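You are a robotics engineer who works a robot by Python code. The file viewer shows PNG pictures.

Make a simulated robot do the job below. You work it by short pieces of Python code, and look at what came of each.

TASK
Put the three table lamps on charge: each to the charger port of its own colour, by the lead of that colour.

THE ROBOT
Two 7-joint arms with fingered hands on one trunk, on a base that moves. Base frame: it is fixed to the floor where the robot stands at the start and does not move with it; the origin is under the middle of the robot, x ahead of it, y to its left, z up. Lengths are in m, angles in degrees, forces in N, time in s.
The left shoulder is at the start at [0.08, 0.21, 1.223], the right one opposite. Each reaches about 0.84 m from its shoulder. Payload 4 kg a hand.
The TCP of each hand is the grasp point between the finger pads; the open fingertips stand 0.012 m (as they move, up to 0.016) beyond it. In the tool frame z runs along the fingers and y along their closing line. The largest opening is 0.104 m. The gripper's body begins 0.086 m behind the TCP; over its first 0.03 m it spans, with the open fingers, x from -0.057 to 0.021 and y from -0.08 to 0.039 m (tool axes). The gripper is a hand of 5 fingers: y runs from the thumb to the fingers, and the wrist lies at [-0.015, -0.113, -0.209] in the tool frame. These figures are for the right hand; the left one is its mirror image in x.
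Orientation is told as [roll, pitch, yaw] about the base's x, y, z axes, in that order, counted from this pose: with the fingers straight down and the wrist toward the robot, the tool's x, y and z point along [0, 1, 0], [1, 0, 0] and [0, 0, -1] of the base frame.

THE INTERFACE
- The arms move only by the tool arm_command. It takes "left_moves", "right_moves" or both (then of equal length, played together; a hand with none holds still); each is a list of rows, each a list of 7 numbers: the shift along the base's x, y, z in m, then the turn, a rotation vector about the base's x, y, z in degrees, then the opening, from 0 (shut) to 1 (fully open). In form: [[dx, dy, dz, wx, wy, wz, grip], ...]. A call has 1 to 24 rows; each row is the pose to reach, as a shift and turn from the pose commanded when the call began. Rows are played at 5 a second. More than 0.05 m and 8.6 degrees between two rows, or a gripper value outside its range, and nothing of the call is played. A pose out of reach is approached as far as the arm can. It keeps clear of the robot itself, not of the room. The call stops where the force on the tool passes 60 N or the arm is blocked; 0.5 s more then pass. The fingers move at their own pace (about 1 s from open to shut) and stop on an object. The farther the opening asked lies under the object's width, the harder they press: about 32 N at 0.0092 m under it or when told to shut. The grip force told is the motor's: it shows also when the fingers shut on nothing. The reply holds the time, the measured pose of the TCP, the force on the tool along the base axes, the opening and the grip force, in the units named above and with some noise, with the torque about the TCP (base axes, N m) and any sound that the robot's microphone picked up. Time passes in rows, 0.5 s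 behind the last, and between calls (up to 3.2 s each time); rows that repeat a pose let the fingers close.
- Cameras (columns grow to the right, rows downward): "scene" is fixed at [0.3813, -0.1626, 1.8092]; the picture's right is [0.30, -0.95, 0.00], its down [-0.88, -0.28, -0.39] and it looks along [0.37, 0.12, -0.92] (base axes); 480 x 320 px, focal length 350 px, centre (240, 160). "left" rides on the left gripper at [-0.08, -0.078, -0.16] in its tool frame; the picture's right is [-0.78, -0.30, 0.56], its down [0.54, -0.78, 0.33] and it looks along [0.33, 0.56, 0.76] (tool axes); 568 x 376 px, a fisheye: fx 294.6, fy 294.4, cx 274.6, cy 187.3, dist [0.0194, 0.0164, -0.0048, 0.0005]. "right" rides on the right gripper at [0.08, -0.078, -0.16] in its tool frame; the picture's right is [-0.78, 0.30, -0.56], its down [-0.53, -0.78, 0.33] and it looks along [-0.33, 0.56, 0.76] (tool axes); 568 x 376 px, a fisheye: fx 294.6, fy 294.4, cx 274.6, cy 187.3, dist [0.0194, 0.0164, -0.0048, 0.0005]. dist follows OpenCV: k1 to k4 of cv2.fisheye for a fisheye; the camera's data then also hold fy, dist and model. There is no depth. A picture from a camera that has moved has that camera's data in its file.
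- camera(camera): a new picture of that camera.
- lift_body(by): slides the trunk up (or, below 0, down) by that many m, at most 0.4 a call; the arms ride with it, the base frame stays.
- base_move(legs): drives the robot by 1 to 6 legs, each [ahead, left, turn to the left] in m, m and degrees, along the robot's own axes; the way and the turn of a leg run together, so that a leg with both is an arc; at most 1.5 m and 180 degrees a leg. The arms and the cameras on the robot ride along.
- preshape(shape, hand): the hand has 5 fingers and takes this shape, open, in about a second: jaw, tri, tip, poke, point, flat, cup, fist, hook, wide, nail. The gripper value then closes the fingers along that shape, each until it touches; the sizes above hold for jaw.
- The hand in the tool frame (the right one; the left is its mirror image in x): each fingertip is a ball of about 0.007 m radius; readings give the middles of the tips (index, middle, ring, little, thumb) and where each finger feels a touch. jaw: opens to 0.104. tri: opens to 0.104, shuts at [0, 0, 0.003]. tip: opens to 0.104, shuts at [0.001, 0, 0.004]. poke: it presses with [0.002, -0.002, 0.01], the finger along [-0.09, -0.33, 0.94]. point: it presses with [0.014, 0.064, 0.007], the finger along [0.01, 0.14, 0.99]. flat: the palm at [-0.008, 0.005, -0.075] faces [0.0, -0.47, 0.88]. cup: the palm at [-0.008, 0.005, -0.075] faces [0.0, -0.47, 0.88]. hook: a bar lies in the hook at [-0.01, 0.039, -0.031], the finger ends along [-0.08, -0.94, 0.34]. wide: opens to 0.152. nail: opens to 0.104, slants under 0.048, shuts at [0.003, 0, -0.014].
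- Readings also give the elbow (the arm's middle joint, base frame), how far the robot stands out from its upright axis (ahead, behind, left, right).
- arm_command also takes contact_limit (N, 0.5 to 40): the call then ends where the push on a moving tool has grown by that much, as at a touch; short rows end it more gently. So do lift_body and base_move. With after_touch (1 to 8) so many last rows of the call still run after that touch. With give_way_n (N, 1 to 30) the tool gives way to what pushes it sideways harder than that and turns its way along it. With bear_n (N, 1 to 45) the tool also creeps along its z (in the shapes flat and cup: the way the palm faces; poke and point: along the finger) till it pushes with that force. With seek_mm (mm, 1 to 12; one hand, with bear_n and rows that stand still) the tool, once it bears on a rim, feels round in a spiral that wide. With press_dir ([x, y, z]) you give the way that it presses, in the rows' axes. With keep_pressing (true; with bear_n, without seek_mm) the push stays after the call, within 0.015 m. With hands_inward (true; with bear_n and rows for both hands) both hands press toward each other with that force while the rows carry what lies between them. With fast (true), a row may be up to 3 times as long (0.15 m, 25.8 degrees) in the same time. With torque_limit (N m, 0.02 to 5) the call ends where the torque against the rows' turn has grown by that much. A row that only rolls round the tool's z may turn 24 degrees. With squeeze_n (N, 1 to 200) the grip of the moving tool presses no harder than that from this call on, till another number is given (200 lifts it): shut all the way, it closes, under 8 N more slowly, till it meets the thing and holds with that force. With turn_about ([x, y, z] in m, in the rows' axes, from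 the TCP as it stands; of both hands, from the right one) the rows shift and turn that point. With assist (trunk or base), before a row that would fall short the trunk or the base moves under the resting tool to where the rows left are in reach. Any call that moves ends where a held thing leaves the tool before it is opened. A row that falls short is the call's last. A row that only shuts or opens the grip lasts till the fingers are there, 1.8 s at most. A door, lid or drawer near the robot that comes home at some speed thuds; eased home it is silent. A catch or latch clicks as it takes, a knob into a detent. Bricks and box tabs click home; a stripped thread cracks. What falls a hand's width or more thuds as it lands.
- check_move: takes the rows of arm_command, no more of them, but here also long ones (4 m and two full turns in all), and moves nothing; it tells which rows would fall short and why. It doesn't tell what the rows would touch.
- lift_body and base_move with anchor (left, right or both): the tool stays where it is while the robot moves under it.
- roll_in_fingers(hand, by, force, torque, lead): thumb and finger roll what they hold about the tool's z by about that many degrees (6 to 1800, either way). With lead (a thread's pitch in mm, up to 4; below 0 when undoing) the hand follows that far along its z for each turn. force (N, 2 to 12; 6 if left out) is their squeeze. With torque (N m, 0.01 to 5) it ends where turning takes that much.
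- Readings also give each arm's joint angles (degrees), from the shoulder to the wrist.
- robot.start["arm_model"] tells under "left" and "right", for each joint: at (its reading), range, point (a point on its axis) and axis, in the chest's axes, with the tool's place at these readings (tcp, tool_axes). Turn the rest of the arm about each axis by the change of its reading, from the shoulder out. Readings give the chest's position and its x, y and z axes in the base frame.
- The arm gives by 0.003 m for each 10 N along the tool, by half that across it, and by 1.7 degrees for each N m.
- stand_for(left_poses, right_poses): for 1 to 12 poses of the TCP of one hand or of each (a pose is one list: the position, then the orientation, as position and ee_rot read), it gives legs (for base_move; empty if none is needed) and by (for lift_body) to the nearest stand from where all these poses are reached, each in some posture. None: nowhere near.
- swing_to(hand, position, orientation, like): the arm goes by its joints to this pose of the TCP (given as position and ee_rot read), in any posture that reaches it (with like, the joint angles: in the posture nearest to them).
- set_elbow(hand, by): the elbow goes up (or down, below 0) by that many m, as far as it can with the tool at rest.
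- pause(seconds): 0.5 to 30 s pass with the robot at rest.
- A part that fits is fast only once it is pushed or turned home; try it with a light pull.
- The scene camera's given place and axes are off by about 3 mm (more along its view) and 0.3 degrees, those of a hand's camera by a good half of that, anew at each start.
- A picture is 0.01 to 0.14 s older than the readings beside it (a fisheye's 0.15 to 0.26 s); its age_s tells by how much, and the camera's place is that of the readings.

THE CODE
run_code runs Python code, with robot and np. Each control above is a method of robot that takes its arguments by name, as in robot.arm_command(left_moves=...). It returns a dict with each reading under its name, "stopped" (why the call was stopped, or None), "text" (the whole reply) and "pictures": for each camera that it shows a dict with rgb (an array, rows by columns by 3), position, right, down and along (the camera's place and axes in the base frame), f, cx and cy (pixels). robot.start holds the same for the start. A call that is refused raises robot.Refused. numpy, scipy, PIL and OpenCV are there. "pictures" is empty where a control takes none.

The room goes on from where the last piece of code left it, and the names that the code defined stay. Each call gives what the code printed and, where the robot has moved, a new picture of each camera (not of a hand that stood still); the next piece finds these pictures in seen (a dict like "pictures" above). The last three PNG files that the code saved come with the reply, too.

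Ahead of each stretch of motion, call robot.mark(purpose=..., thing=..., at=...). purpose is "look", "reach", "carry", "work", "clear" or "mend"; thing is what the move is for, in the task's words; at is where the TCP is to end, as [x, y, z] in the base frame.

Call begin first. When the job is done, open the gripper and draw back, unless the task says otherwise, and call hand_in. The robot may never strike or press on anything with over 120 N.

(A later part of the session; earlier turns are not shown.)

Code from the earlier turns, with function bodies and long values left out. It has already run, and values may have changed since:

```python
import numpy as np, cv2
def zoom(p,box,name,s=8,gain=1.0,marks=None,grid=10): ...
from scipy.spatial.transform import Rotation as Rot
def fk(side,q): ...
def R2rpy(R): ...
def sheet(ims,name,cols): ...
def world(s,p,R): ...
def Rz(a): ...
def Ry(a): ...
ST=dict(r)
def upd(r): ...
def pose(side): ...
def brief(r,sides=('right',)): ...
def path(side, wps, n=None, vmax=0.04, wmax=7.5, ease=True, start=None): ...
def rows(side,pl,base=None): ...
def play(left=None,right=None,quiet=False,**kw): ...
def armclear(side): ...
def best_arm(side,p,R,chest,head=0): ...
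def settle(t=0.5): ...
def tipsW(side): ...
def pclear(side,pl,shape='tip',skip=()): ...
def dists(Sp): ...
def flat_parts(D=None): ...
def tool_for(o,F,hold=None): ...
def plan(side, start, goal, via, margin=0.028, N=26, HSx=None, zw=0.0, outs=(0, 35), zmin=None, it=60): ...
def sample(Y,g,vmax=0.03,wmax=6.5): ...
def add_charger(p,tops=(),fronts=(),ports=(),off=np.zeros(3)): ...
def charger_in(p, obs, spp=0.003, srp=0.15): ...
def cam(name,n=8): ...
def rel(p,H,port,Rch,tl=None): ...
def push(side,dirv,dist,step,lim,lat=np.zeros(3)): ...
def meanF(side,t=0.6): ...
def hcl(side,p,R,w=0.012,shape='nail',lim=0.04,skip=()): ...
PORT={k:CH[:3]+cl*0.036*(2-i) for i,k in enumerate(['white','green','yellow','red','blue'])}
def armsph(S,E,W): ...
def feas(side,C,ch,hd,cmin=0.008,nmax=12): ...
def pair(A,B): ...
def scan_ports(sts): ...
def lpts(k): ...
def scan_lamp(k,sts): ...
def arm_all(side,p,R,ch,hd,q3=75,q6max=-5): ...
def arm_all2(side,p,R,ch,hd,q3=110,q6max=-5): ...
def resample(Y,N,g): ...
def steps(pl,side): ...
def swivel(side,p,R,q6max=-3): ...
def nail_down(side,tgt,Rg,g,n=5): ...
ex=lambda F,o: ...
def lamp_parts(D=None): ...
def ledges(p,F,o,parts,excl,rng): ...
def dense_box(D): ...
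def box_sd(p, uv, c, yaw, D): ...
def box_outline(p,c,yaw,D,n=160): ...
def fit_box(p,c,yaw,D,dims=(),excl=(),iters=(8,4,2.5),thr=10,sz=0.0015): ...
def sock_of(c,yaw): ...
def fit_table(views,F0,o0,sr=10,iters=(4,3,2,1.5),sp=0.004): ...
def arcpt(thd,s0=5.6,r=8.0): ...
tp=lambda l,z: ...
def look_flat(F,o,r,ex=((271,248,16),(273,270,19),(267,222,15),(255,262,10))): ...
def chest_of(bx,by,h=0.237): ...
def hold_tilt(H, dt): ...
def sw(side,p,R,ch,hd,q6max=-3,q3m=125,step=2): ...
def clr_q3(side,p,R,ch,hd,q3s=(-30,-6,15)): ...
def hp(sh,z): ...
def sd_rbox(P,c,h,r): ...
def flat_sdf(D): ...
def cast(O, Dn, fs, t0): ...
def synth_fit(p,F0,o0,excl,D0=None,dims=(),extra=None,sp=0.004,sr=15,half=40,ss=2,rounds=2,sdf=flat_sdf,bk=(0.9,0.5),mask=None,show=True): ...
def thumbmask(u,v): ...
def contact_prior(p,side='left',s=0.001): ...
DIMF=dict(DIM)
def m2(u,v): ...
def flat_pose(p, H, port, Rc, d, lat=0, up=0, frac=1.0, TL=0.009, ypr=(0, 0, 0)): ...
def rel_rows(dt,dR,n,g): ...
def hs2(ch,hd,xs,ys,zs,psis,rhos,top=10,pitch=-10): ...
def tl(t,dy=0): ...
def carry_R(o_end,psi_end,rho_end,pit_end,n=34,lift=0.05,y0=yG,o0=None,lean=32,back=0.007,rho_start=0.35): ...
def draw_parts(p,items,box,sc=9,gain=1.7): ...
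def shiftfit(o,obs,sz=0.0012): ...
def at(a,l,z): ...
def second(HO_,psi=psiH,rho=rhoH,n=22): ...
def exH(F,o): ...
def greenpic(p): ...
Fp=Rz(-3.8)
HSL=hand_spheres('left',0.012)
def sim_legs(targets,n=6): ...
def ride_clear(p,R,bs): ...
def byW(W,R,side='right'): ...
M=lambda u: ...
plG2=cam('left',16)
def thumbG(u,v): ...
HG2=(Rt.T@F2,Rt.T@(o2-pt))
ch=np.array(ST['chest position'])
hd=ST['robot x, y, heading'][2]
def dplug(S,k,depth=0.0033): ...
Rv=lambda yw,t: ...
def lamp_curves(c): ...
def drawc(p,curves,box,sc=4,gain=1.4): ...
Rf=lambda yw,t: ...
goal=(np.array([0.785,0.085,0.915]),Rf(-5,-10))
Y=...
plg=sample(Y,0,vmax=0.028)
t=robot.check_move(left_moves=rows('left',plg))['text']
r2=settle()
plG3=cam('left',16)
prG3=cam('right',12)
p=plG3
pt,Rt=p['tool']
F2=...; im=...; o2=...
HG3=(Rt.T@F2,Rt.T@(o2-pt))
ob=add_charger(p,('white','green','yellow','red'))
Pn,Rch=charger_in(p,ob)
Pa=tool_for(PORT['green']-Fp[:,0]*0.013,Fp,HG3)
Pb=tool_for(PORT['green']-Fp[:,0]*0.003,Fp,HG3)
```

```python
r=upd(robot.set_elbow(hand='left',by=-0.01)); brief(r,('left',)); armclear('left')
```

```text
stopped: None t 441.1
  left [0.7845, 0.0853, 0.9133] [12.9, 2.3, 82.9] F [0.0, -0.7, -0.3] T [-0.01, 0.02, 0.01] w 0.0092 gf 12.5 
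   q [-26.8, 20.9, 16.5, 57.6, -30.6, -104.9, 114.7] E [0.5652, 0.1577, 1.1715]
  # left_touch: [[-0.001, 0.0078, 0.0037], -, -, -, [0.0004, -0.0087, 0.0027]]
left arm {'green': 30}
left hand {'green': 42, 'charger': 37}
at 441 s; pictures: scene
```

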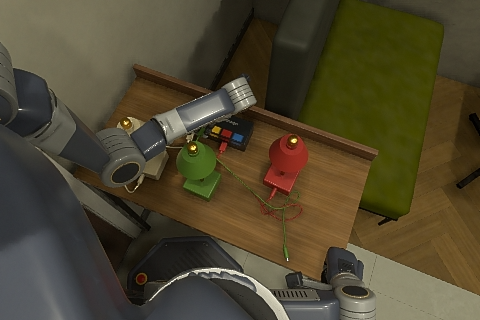

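```python
print([l for l in r['text'].split('\n') if 'elbow' in l])
r=upd(robot.set_elbow(hand='left',by=0.015)); brief(r,('left',)); armclear('left'); print([l for l in r['text'].split('\n') if 'elbow' in l])
```

```text
['left_elbow: [0.5652, 0.1577, 1.1715]', 'right_elbow: [0.3399, -0.0513, 1.1755]']
stopped: None t 442.3
  left [0.7844, 0.0847, 0.9141] [13.2, 2.5, 82.7] F [0.4, -0.9, 0.2] T [-0.04, 0.0, -0.04] w 0.0092 gf 12.1 
   q [-45.7, 25.9, 50.2, 57.5, -48.3, -99.2, 107.6] E [0.5364, 0.1092, 1.184]
  # left_touch: [[-0.0005, 0.008, 0.0046], -, -, -, [-0.0001, -0.0088, 0.003]]
left arm {'green': 30}
left hand {'green': 43, 'charger': 37}
['left_elbow: [0.5364, 0.1092, 1.184]', 'right_elbow: [0.3399, -0.0513, 1.1755]']
at 442 s; pictures: scene
```

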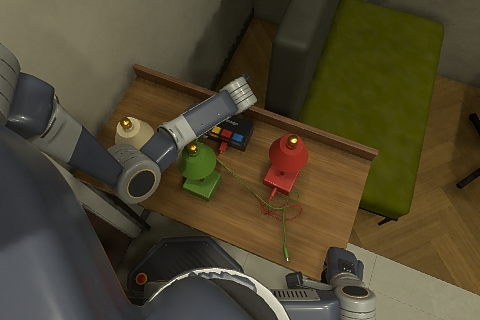

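```python
Hc=np.array(ST['chest axes']).T
def fkw(side,q):
    p,R,pts,axs=fk(side,q); return Hc@p+ch,Hc@R,pts@Hc.T+ch
q0=np.array(ST['left_joint angles']); print(fkw('left',q0)[0],pose('left')[0])
Q,E,c,lim=best_arm('left',*pose('left'),ch,hd); m=(Q[:,5]<0)&(Q[:,1]>-12); Qm=Q[m]
for t3 in (-25,-50,-85):
    q1=Qm[np.abs(Qm[:,2]-t3).argmin()]; print(q1.round(0))
    for u in (0.25,0.5,0.75,1):
        q=q0+(q1-q0)*u; p_,R_,pts=fkw('left',q); A_=armsph(pts[1],pts[3],pts[5])
        print('   ',u,((p_-fkw('left',q0)[0])*1000).round(0),R2rpy(R_).round(0),hcl('left',p_,R_,0.012,'tip',0.06),int(min(v.min() for v in dists(A_).values())*1000))
```

```text
[0.7828 0.0854 0.9154] [0.7844 0.0847 0.9141]
[  -1.   22.  -25.   56.  -10. -108.  124.]
    0.25 [ 22. -14.  11.] [10.  4. 83.] {'green': 53, 'charger': 39} 29
    0.5 [ 30. -18.  14.] [ 9.  5. 83.] {'green': 57, 'charger': 41} 34
    0.75 [ 22. -14.   9.] [10.  4. 83.] {'green': 54, 'charger': 37} 35
    1 [ 1. -0. -2.] [13.  3. 83.] {'green': 43, 'charger': 37} 34
[  13.   26.  -51.   56.    5. -108.  131.]
    0.25 [ 34. -33.  19.] [ 8.  7. 83.] {'green': 57, 'charger': 46} 37
    0.5 [ 45. -45.  27.] [ 6.  8. 82.] {'charger': 53} 46
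    0.75 [ 34. -34.  18.] [ 8.  7. 82.] {'green': 58, 'charger': 45} 51
    1 [ 2. -0. -2.] [13.  3. 83.] {'green': 43, 'charger': 37} 42
[  22.   40.  -85.   56.   35. -103.  145.]
    0.25 [ 49. -90.  40.] [ 4. 13. 80.] {} 51
    0.5 [  62. -128.   60.] [ 1. 17. 77.] {} 70
    0.75 [  45. -101.   41.] [ 4. 13. 78.] {} 67
    1 [ 2.  0. -2.] [13.  3. 83.] {'green': 44, 'charger': 37} 77
at 442 s; pictures: none, as the robot has not moved
```

```python
r=upd(robot.set_elbow(hand='left',by=0.13)); brief(r,('left',)); armclear('left')
q3n=r['left_joint angles'][2]
for nm,P in (('pre',Pa),('in',Pb)):
    Q,E,c,lim=best_arm('left',*P,ch,hd); m=(Q[:,5]<0)&(Q[:,1]>-12)&(Q[:,2]>85); i=np.where(m)[0]; i=i[np.argsort(Q[i,2])]
    print(nm,' '.join('%d:%d/%d%s'%(Q[j,2],c[j]*1000,lim[j],E[j].round(2).tolist()) for j in i[::2]))
```

```text
stopped: None t 444.3
  left [0.7849, 0.0847, 0.914] [13.0, 2.4, 82.9] F [-0.4, 0.3, 0.0] T [0.01, 0.01, 0.05] w 0.0092 gf 11.6 
   q [-50.0, 58.8, 119.3, 57.3, -113.4, -66.4, 102.5] E [0.5642, -0.0286, 1.3125]
  # left_touch: [[-0.0009, 0.0078, 0.0041], -, -, -, [-0.0002, -0.0095, 0.0035]]
left arm {}
left hand {'green': 43, 'charger': 37}
pre 86:-6/41[0.52, 0.07, 1.21] 95:0/45[0.52, 0.05, 1.22] 104:9/42[0.53, 0.03, 1.24] 111:17/35[0.54, 0.01, 1.25] 119:25/27[0.55, -0.0, 1.27] 126:32/20[0.57, -0.01, 1.28] 133:38/13[0.59, -0.01, 1.3] 140:38/6[0.61, -0.02, 1.31]
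in 88:0/43[0.53, 0.06, 1.21] 97:9/45[0.53, 0.04, 1.23] 105:17/41[0.54, 0.02, 1.24] 113:25/33[0.55, 0.01, 1.26] 121:33/25[0.57, -0.0, 1.28] 128:40/18[0.59, -0.01, 1.29] 135:46/11[0.6, -0.01, 1.31] 142:47/4[0.62, -0.01, 1.32]
at 445 s; pictures: scene
```

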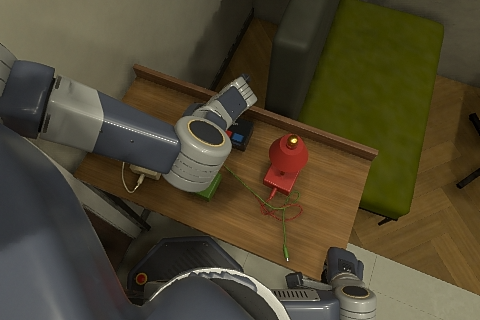

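```python
r2=settle(); p=cam('left',12); ob=add_charger(p,('white','green','yellow','red')); Pn,Rch=charger_in(p,ob); e=rel(p,HG3,Pn['green'],Rch)
pc_,Rc_=pose('left'); W_=[]
for d,lat,up,pit in ((-0.006,-0.005,0.045,9),(-0.006,-0.001,0.018,5),(-0.005,0,0.0,0)):
    dt,dR=flat_pose(p,HG3,Pn['green'],Rch,d,lat,up,ypr=(0,pit,0)); W_.append((pc_+dt,dR@Rc_,0))
pl=path('left',W_,vmax=0.014); pclear('left',pl); print([round(dplug(world(HSL,a[0],a[1]),'white').min()*1000,1) for a in pl])
robot.mark(purpose='carry',thing='green lead, flat plug',at=W_[-1][0].round(3).tolist())
r=play(left=pl[:-2],contact_limit=4); armclear('left')
```

```text
charger shift [ 1.35 -1.05 -0.09 -0.01  0.01 -0.05] sd [0.14 0.16 0.3  0.13 0.15 0.09]
tip rel port (ahead,left,up) [ -0.26 -13.74  62.05] axis [-178.6    3.3   14.1]
left 6 35:charger 31:charger 25:charger 20:charger 16:charger 14:table
[np.float64(50.8), np.float64(39.9), np.float64(26.4), np.float64(14.4), np.float64(5.2), np.float64(-1.4)]
stopped: None t 447.5
  left [0.7793, 0.0985, 0.8674] [9.0, 3.0, 85.0] F [0.7, 0.5, -0.5] T [-0.02, 0.01, 0.02] w 0.0091 gf 12.0 
   q [-49.4, 52.9, 120.7, 52.8, -111.3, -60.7, 109.4] E [0.5625, -0.0124, 1.2863]
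  # left_touch: [[-0.0013, 0.0081, 0.0035], -, -, -, [-0.0015, -0.009, 0.0035]]
  # left joints allow a turn about the tool's z of: [50.0, -70.0]
left arm {'green': 46}
left hand {'green': 27, 'charger': 20, 'table': 34}
at 448 s; pictures: scene, left
```

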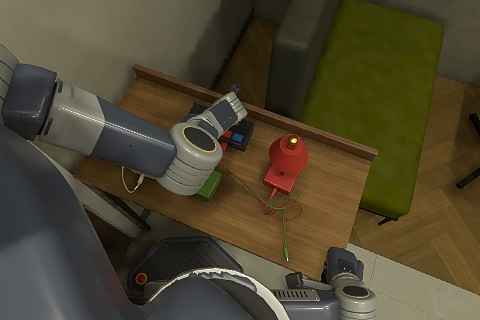

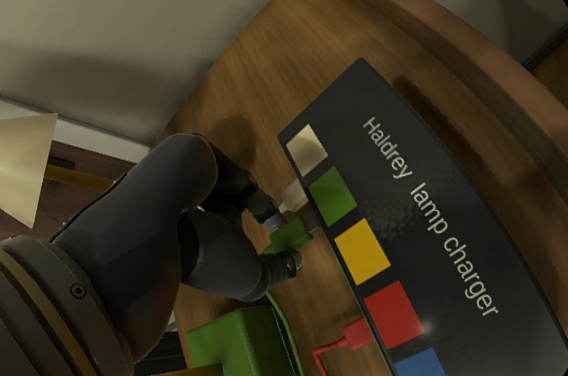

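```python
r2=settle(); p=cam('left',16); p['tips']=r2['left_fingertips']; plG4=p; pt,Rt=p['tool']
def m4(u,v): return thumbG(u,v)&(u<307+(v-210)*0.5)
F2,o2,D2,im=synth_fit(p,Rt@HG3[0],pt+Rt@HG3[1],((265,250,8),(295,208,6)),D0=DIMF,mask=m4,sp=0.0006,sr=3,rounds=2)
HG4=(Rt.T@F2,Rt.T@(o2-pt)); print(HG4,Rot.from_matrix(HG3[0].T@HG4[0]).as_rotvec(degrees=True)); 
ob=add_charger(p,('white','green','yellow','red')); Pn,Rch=charger_in(p,ob); e=rel(p,HG3,Pn['green'],Rch); e=rel(p,HG4,Pn['green'],Rch)
sheet(im,'a.png',3); sheet([zoom(plG3,(245,190,330,275),None,7,1.6),zoom(p,(245,190,330,275),None,7,1.6)],'b.png',2)
```

```text
d [ 0.7 -0.1 -0.1 -2.8  1.5 -0.1  0.  -1.8] sd [0.2 0.2 0.3 1.3 1.  0.5 1.2 2.4] cost 67.6 {}
(array([[-0.9987,  0.0251,  0.0433],
       [ 0.0252,  0.9997,  0.0013],
       [-0.0433,  0.0024, -0.9991]]), array([-0.0225,  0.0001,  0.0006])) [-2.7781  1.489  -0.1109]
charger shift [-0.52 -1.44  0.25  0.    0.01 -0.08] sd [0.12 0.12 0.22 0.12 0.14 0.07]
tip rel port (ahead,left,up) [-6.29 -0.05 17.6 ] axis [-179.8   -0.2    8.2]
tip rel port (ahead,left,up) [-5.62 -0.13 17.23] axis [177.    0.2 -10.3]
at 448 s; pictures: scene, a.png, b.png
```

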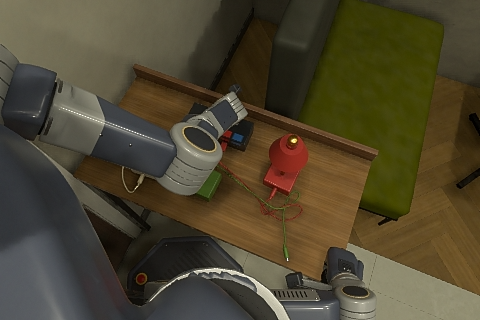

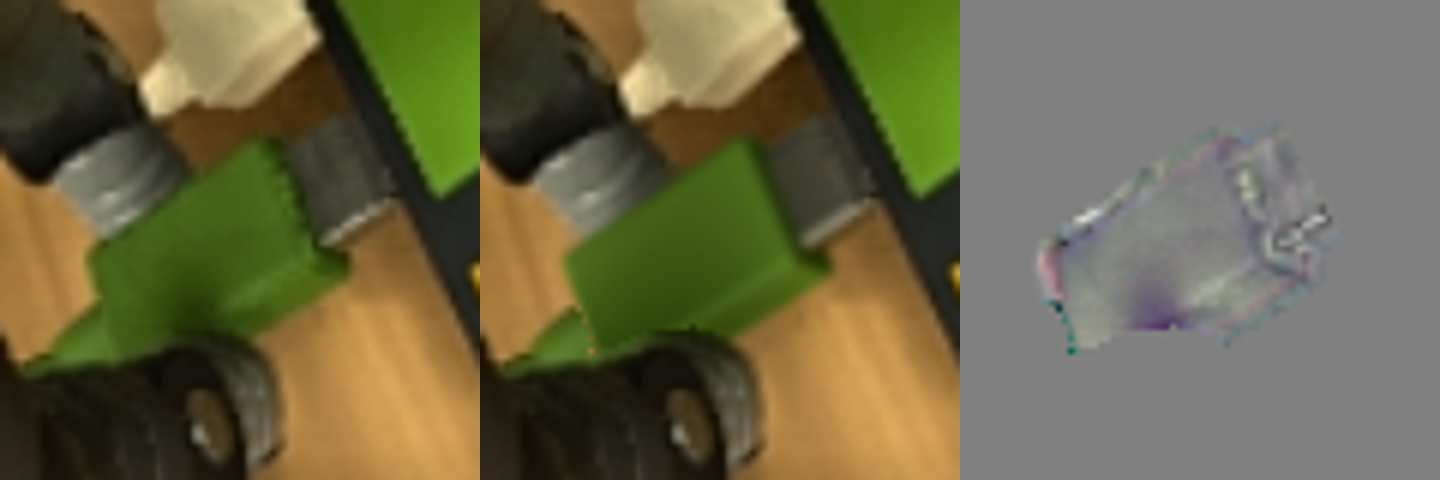

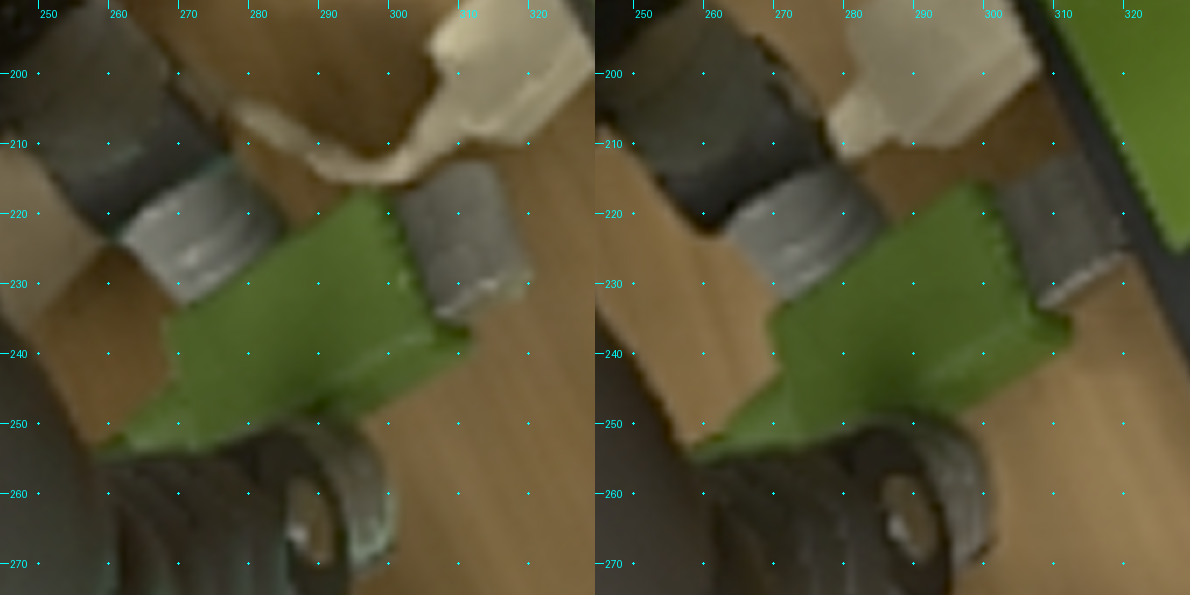

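```python
HG5=(Rot.from_matrix([HG2[0],HG3[0],HG4[0],HG4[0]]).mean().as_matrix(),(HG3[1]+HG4[1])/2)
dt,dR=flat_pose(p,HG5,Pn['green'],Rch,-0.004,0,0.0002); pc_,Rc_=pose('left'); print(hcl('left',pc_+dt,dR@Rc_,0.012,'tip'))
robot.mark(purpose='work',thing='green lead, flat plug into the green port',at=(pc_+dt+Rch[:,0]*0.01).round(3).tolist())
r=upd(robot.arm_command(left_moves=rel_rows(dt,dR,4,0),contact_limit=3)); brief(r,('left',)); armclear('left'); r2=settle()
p=cam('left',12); ob=add_charger(p,('white','green','yellow')); Pn,Rch=charger_in(p,ob); e=rel(p,HG5,Pn['green'],Rch); print(r2['left_mean force'],r2['left_touch'])
sheet([zoom(plG4,(245,180,330,275),None,7,1.6),zoom(p,(245,180,330,275),None,7,1.6)],'b.png',2); plG5=p
```

```text
{'green': 11, 'charger': 16, 'table': 15}
stopped: None t 449.7
  left [0.7814, 0.0957, 0.8478] [3.4, 1.3, 84.4] F [0.0, 0.2, 0.2] T [0.0, 0.02, -0.01] w 0.0091 gf 11.6 
   q [-52.5, 48.4, 118.8, 49.2, -111.2, -58.1, 118.4] E [0.548, -0.0028, 1.2642]
  # left_touch: [[-0.0011, 0.0075, 0.0042], -, -, -, [-0.0017, -0.0087, 0.0032]]
  # left joints allow a turn about the tool's z of: [50.0, -70.0]
left arm {'green': 22, 'red': 69}
left hand {'green': 14, 'green_base': 42, 'charger': 15, 'table': 15}
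charger shift [ 0.05  0.07 -0.13 -0.02  0.01 -0.25] sd [0.15 0.21 0.34 0.14 0.15 0.12]
tip rel port (ahead,left,up) [-4.22 -0.86  0.15] axis [180.    0.3  -0.6]
[0.38, -0.1, -0.16] [[-0.0014, 0.0083, 0.0031], None, None, None, [-0.0007, -0.009, 0.0033]]
at 450 s; pictures: scene, left, b.png
```

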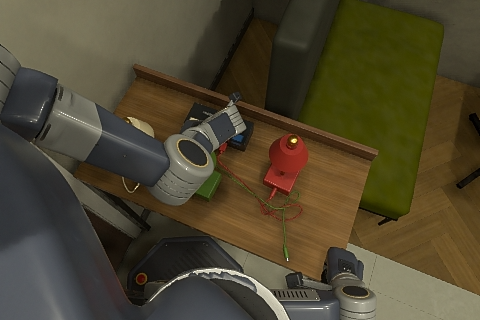

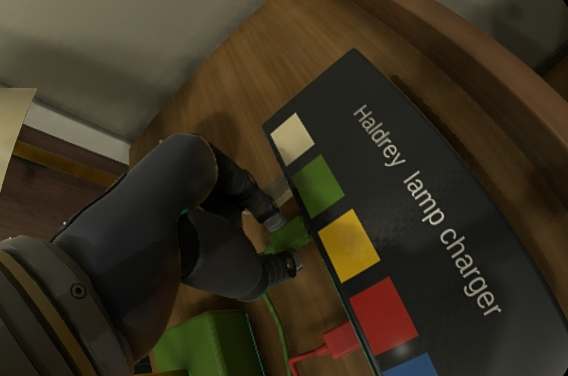

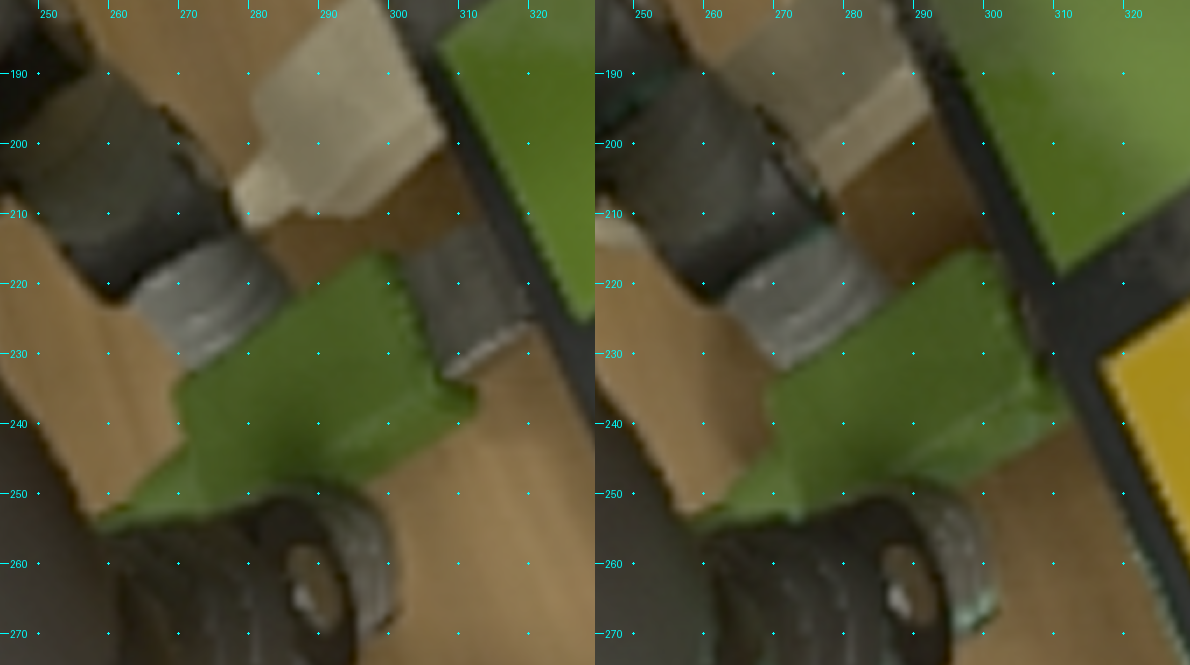

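```python
ax=Rch[:,0]
r=push('left',ax,0.014,0.0015,4,lat=Rch@[0,0.0006,0.0002]); f=meanF('left')
p=cam('left',12); ob=add_charger(p,('white','green','yellow')); Pn,Rch=charger_in(p,ob); e=rel(p,HG5,Pn['green'],Rch); print(ST['left_touch'],ST['left_fingertips'])
sheet([zoom(plG5,(245,180,330,275),None,7,1.6),zoom(p,(245,180,330,275),None,7,1.6)],'b.png',2)
```

```text
moved along 6.9 mm stop: stopped in row 7 (left hand): the force on the tool changed  F [-2.8, -0.5, -0.3] ['left_touch: [[-0.0011, 0.0079, 0.0034], -, -, -, [-0.0003, -0.0092, 0.0028]]']
mean F (ahead,left,up) [-2.48  0.27 -0.48] T [0.02, 0.03, 0.01] 0.009
charger shift [ 0.39 -0.48 -0.87  0.12 -0.01 -0.2 ] sd [0.14 0.21 0.33 0.15 0.15 0.1 ]
tip rel port (ahead,left,up) [2.89 0.4  1.58] axis [179.9   0.3  -0. ]
[[-0.0001, 0.0074, 0.0044], None, None, None, [-0.0007, -0.0085, 0.0027]] [[-0.0006, 0.0128, 0.0041], [0.0079, -0.0026, -0.0587], [0.0248, -0.0041, -0.0653], [0.0369, -0.0047, -0.0705], [-0.0001, -0.0135, 0.0023]]
at 453 s; pictures: scene, left, b.png
```

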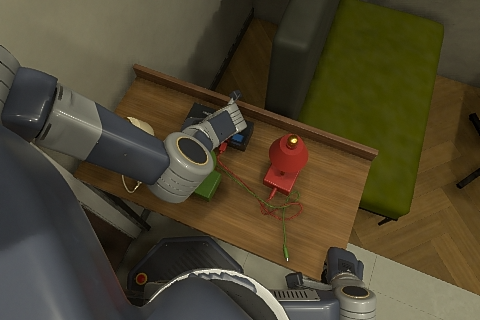

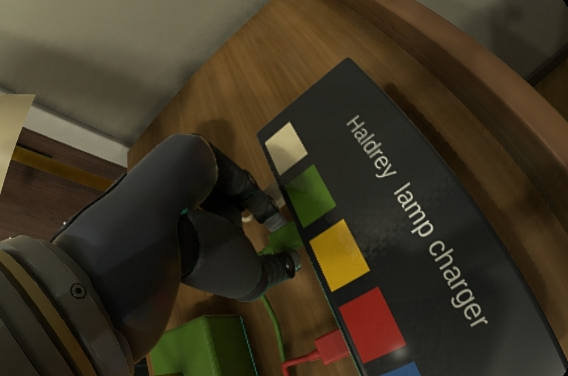

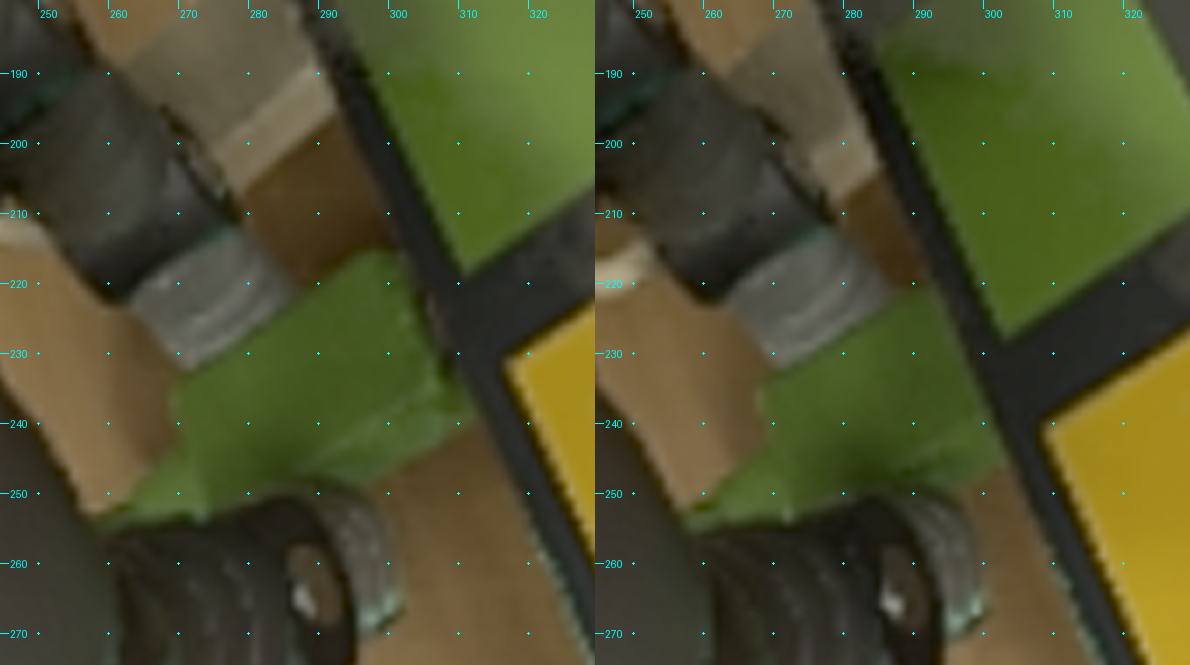

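```python
r=upd(robot.arm_command(left_moves=[[*map(float,Rch@[0,-0.0003,-0.001]),0,0,0,0]]*2)); f=meanF('left')
r=push('left',ax,0.006,0.001,5); f=meanF('left')
p=cam('left',12); ob=add_charger(p,('white','green','yellow')); Pn,Rch=charger_in(p,ob); e=rel(p,HG5,Pn['green'],Rch)
sheet([zoom(plG5,(245,180,330,275),None,7,1.6),zoom(p,(245,180,330,275),None,7,1.6)],'b.png',2)
```

```text
mean F (ahead,left,up) [-1.84  0.18 -0.13] T [0.03, 0.0, 0.01] 0.009
moved along 0.1 mm stop: stopped in row 5 (left hand): the force on the tool changed  F [-3.7, 0.4, -0.1] ['left_touch: [[0.0, 0.0093, 0.0043], -, -, -, [-0.0011, -0.0073, 0.0032]]']
mean F (ahead,left,up) [-3.2  -0.12 -0.19] T [0.0, 0.03, 0.0] 0.0103
charger shift [-0.03 -0.49 -0.41 -0.06  0.01 -0.13] sd [0.16 0.22 0.35 0.14 0.15 0.12]
tip rel port (ahead,left,up) [ 2.19 -0.54 -0.07] axis [-179.8   -0.2    0.1]
at 456 s; pictures: scene, b.png
```

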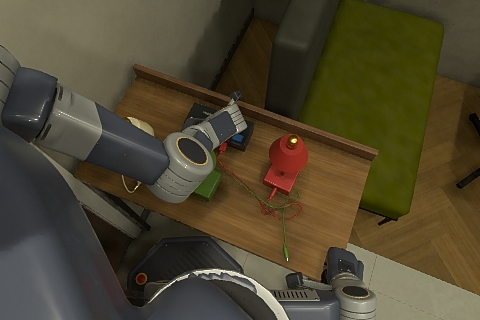

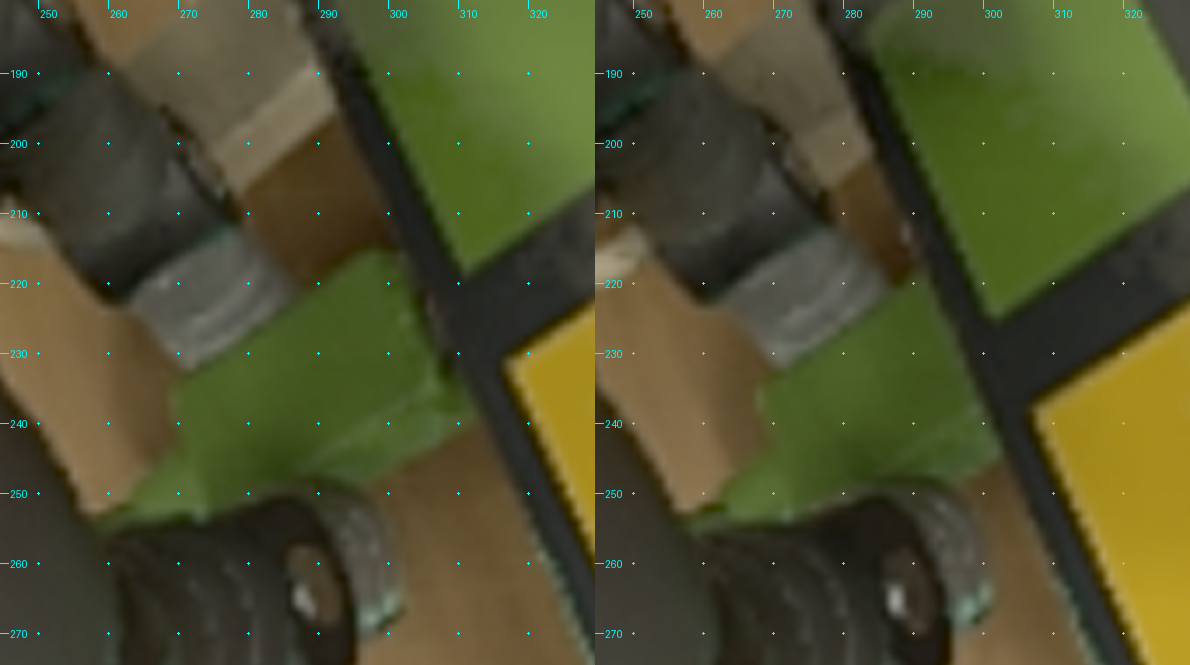

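```python
r=upd(robot.arm_command(left_moves=[[0,0,0,0,0,0,0]]*3,bear_n=6,seek_mm=3,press_dir=[*map(float,ax)])); brief(r,('left',)); f=meanF('left')
p=cam('left',12); ob=add_charger(p,('white','green','yellow')); Pn,Rch=charger_in(p,ob); e=rel(p,HG5,Pn['green'],Rch); armclear('left')
sheet([zoom(plG5,(245,180,330,275),None,7,1.6),zoom(p,(245,180,330,275),None,7,1.6)],'b.png',2)
```

```text
stopped: None t 472.5
  left [0.7902, 0.0981, 0.8447] [3.2, 1.0, 84.5] F [-5.4, -1.2, 0.4] T [0.08, -0.02, -0.03] w 0.0125 gf 12.2 
   q [-50.5, 46.2, 113.6, 46.0, -107.9, -60.3, 119.0] E [0.5479, 0.0077, 1.2566]
  # left_mean force: [-3.49, -0.56, 0.22]
  # left_touch: [[-0.0012, 0.0081, 0.0038], -, -, -, [0.0006, -0.0095, 0.0025]]
  # right_mean force: [-0.01, -0.03, 0.08]
  # left joints allow a turn about the tool's z of: [50.0, -70.0]
  # the left tool went since the first touch: [0.0031, 0.0013, -0.003]
mean F (ahead,left,up) [-5.97 -1.17  0.44] T [0.05, -0.03, -0.01] 0.0125
charger shift [ 0.25  0.45  0.23  0.13 -0.01 -0.27] sd [0.15 0.21 0.32 0.15 0.14 0.1 ]
tip rel port (ahead,left,up) [ 5.63  0.78 -2.64] axis [-179.8   -0.4    0. ]
left arm {'green': 19, 'red': 68}
left hand {'green': 22, 'green_base': 46, 'charger': 6, 'table': 12}
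at 473 s; pictures: scene, left, b.png
```

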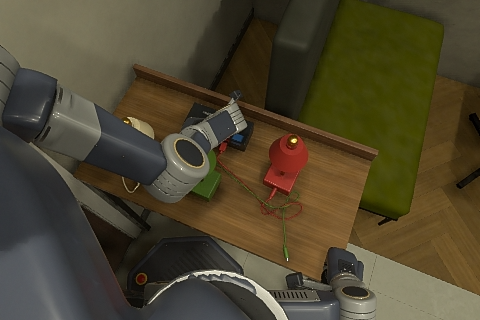

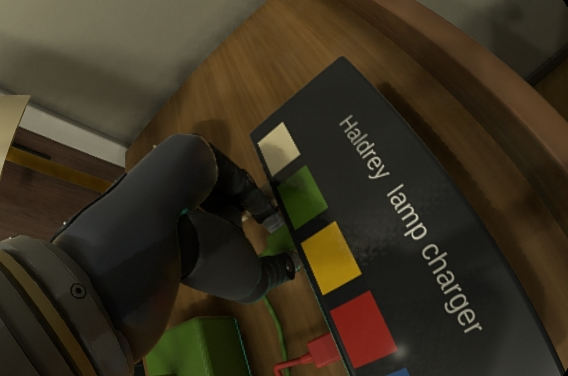

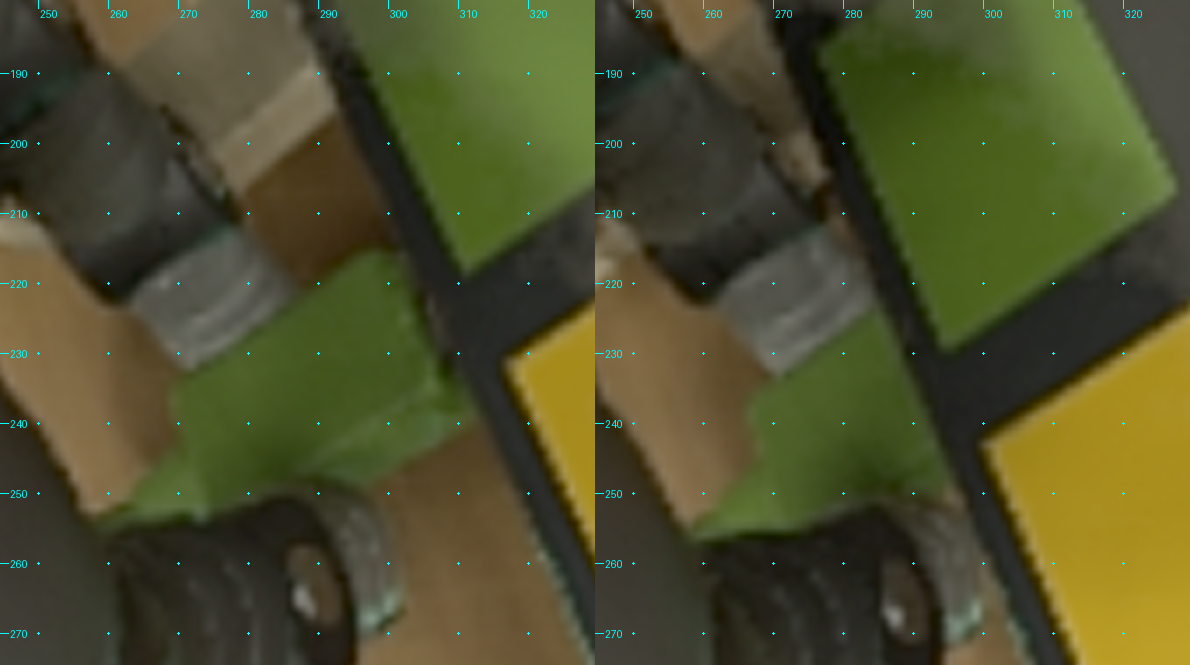

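```python
plG6=cam('left',24); p=plG6; ob=add_charger(p,('white','green','yellow')); Pn,Rch=charger_in(p,ob)
it=[(Rch,Pn[k]-Rch[:,0]*0.0033,{'body':flat_parts(DIMF)['body'],'boot':flat_parts(DIMF)['boot']},'cyan') for k in ('white','green','red')]
a=draw_parts(p,it,(235,170,315,270),9,1.9); b=draw_parts(p,it,(275,310,355,376),9,1.6)
sheet([a,zoom(p,(235,170,315,270),None,9,1.9)],'a.png',2); b.save('b.png')
ob=add_charger(plG5,('white','green','yellow')); Pn5,Rc5=charger_in(plG5,ob)
it=[(Rc5,Pn5[k]-Rc5[:,0]*0.0033,{'body':flat_parts(DIMF)['body'],'boot':flat_parts(DIMF)['boot']},'cyan') for k in ('white','red')]
sheet([draw_parts(plG5,it,(235,160,315,240),8,1.9),draw_parts(plG5,it,(285,296,365,376),8,1.6)],'c.png',2)
```

```text
charger shift [ 0.25  0.45  0.21  0.14 -0.01 -0.27] sd [0.15 0.21 0.32 0.15 0.14 0.1 ]
charger shift [ 0.05  0.07 -0.13 -0.02  0.01 -0.25] sd [0.15 0.21 0.34 0.14 0.15 0.12]
at 473 s; pictures: a.png, b.png, c.png
```

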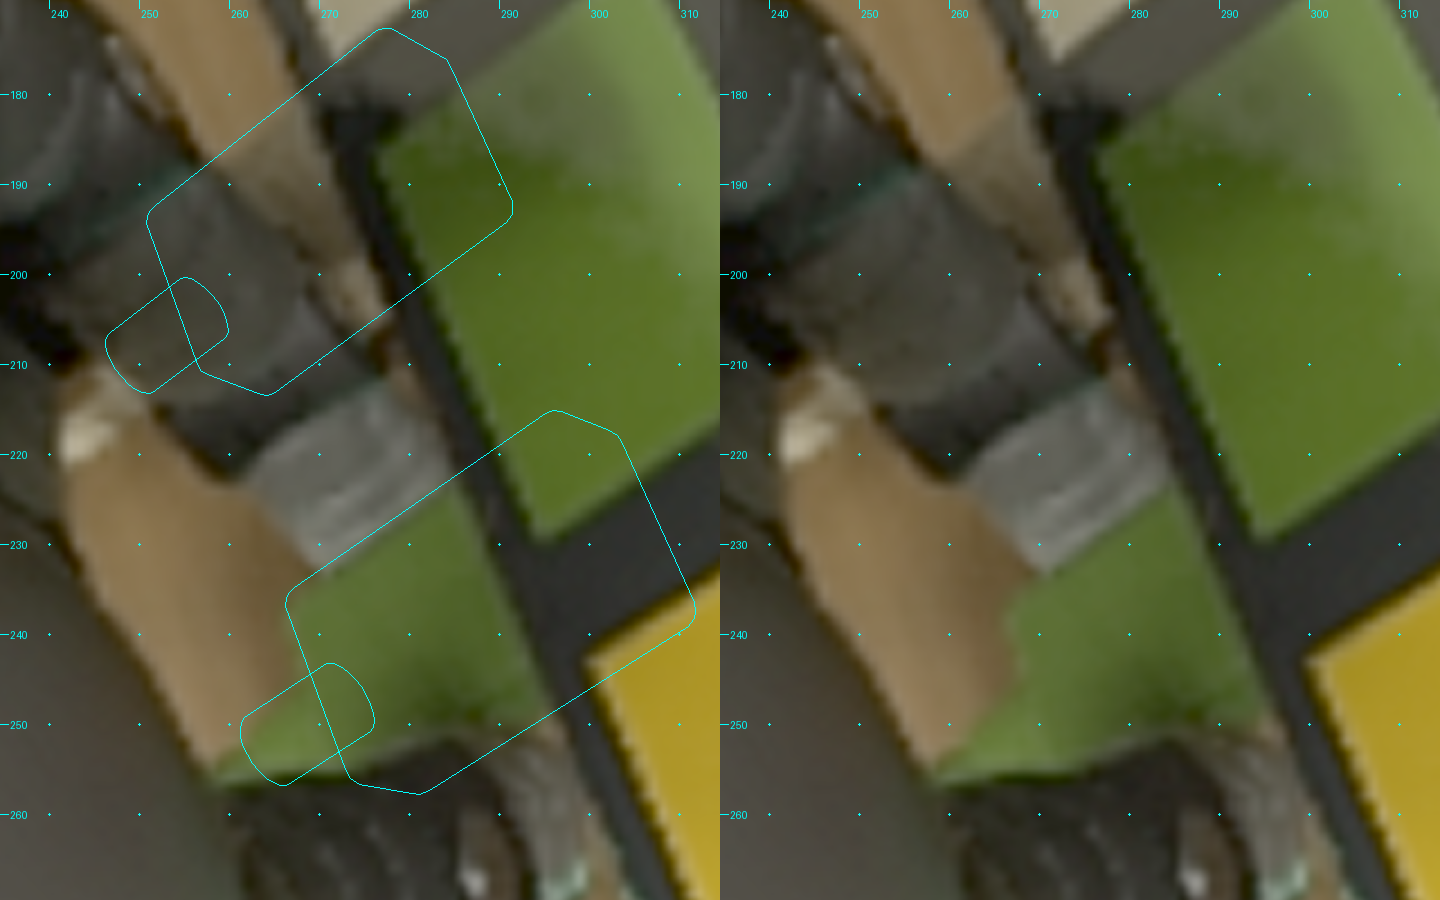

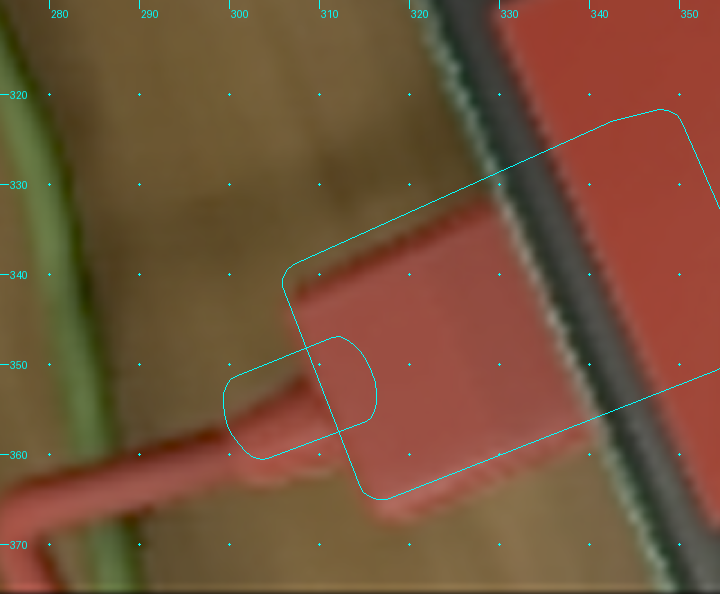

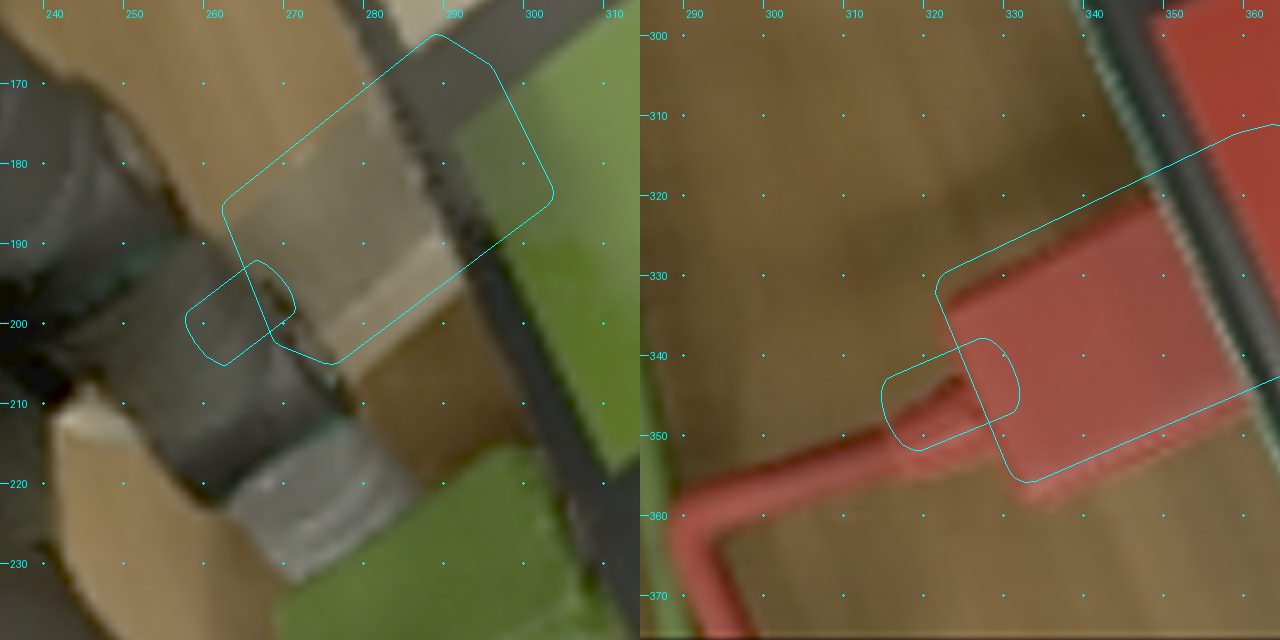

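```python
d=Rch@[0,-0.0014,0.002]
r=upd(robot.arm_command(left_moves=[[*map(float,d*0.5),0,0,0,0],[*map(float,d),0,0,0,0]])); f=meanF('left')
p=cam('left',16); ob=add_charger(p,('white','green','yellow')); Pn,Rch=charger_in(p,ob); e=rel(p,HG5,Pn['green'],Rch)
def show_ports(p,Pn,Rch,box,keys=('white','green','red'),d=0.0033,sc=9,lat=-0.0013):
    it=[(Rch,Pn[k]-Rch[:,0]*d+Rch[:,1]*lat,{'body':flat_parts(DIMF)['body'],'boot':flat_parts(DIMF)['boot']},'cyan') for k in keys]
    return draw_parts(p,it,box,sc,1.9)
sheet([show_ports(p,Pn,Rch,(235,180,315,270)),zoom(p,(235,180,315,270),None,9,1.9)],'a.png',2)
```

```text
mean F (ahead,left,up) [-6.75  0.9   0.07] T [0.01, 0.02, 0.01] 0.0121
charger shift [ 0.51  0.61  0.58 -0.05  0.02 -0.16] sd [0.17 0.22 0.35 0.14 0.15 0.12]
tip rel port (ahead,left,up) [ 5.32 -0.13 -1.63] axis [-179.7   -0.6    0.4]
at 474 s; pictures: scene, a.png
```

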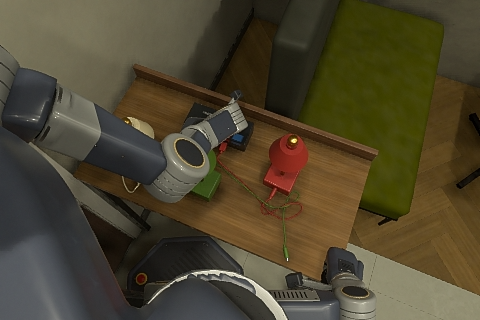

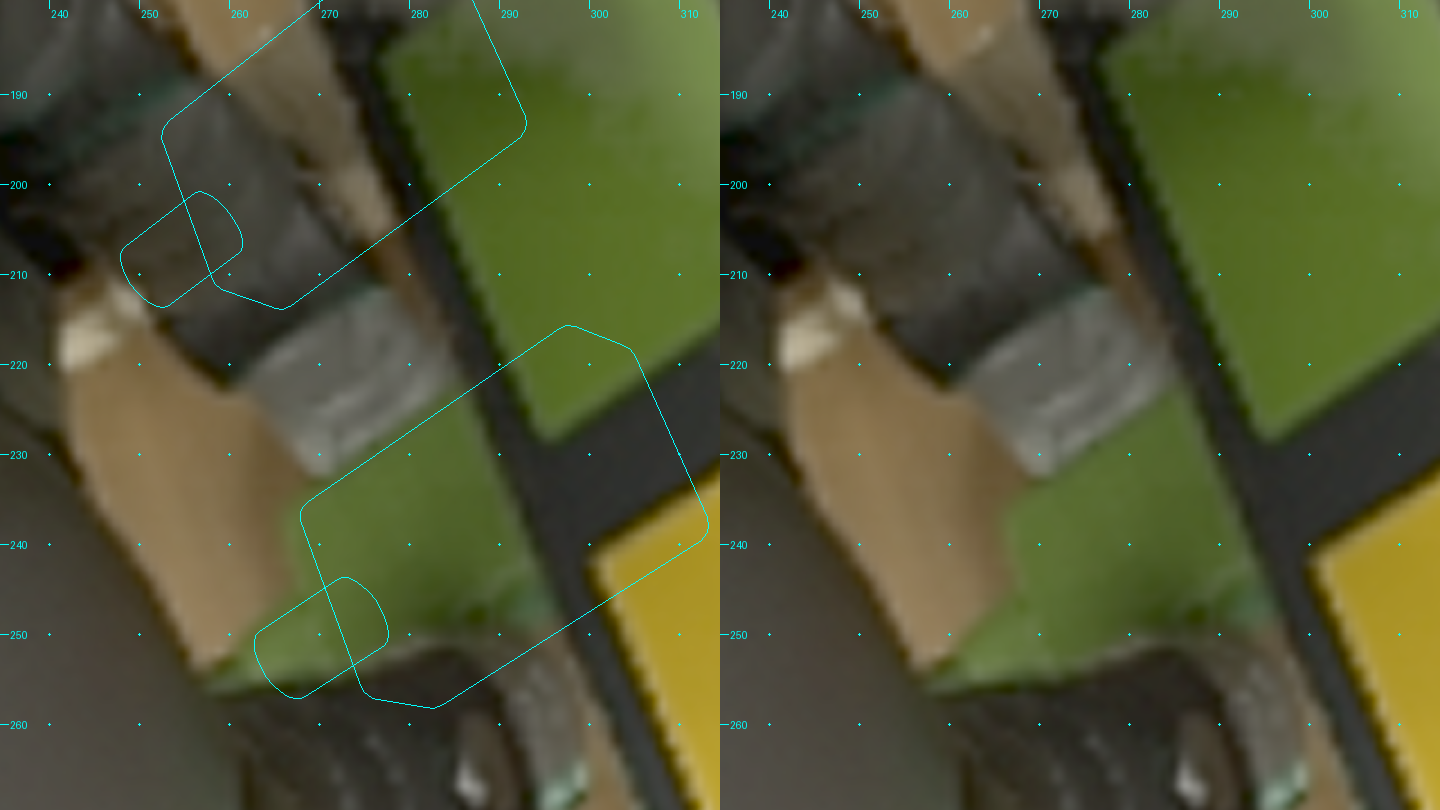

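```python
for d in ([0,0.0004,0.0015],[0,0,0.0013]):
    d=Rch@d; r=upd(robot.arm_command(left_moves=[[*map(float,d),0,0,0,0]])); print(r.get('heard')); f=meanF('left')
    p=cam('left',12); ob=add_charger(p,('white','green','yellow')); Pn,Rch=charger_in(p,ob); e=rel(p,HG5,Pn['green'],Rch)
sheet([show_ports(p,Pn,Rch,(235,180,315,270)),zoom(p,(235,180,315,270),None,9,1.9)],'a.png',2)
```

```text
None
mean F (ahead,left,up) [-6.61  0.99 -0.93] T [0.01, 0.0, 0.05] 0.0121
charger shift [ 1.09 -0.14  1.05 -0.01  0.02 -0.11] sd [0.16 0.21 0.32 0.14 0.15 0.12]
tip rel port (ahead,left,up) [ 5.54 -0.36 -0.07] axis [-179.7   -0.6    0.3]
None
mean F (ahead,left,up) [-6.9   0.02 -0.67] T [0.02, 0.04, 0.02] 0.0117
charger shift [ 0.21  2.15  1.08 -0.01  0.02 -0.27] sd [0.16 0.22 0.33 0.14 0.15 0.12]
tip rel port (ahead,left,up) [ 5.35 -0.63  0.86] axis [-179.8   -0.5    0.5]
at 477 s; pictures: scene, a.png
```

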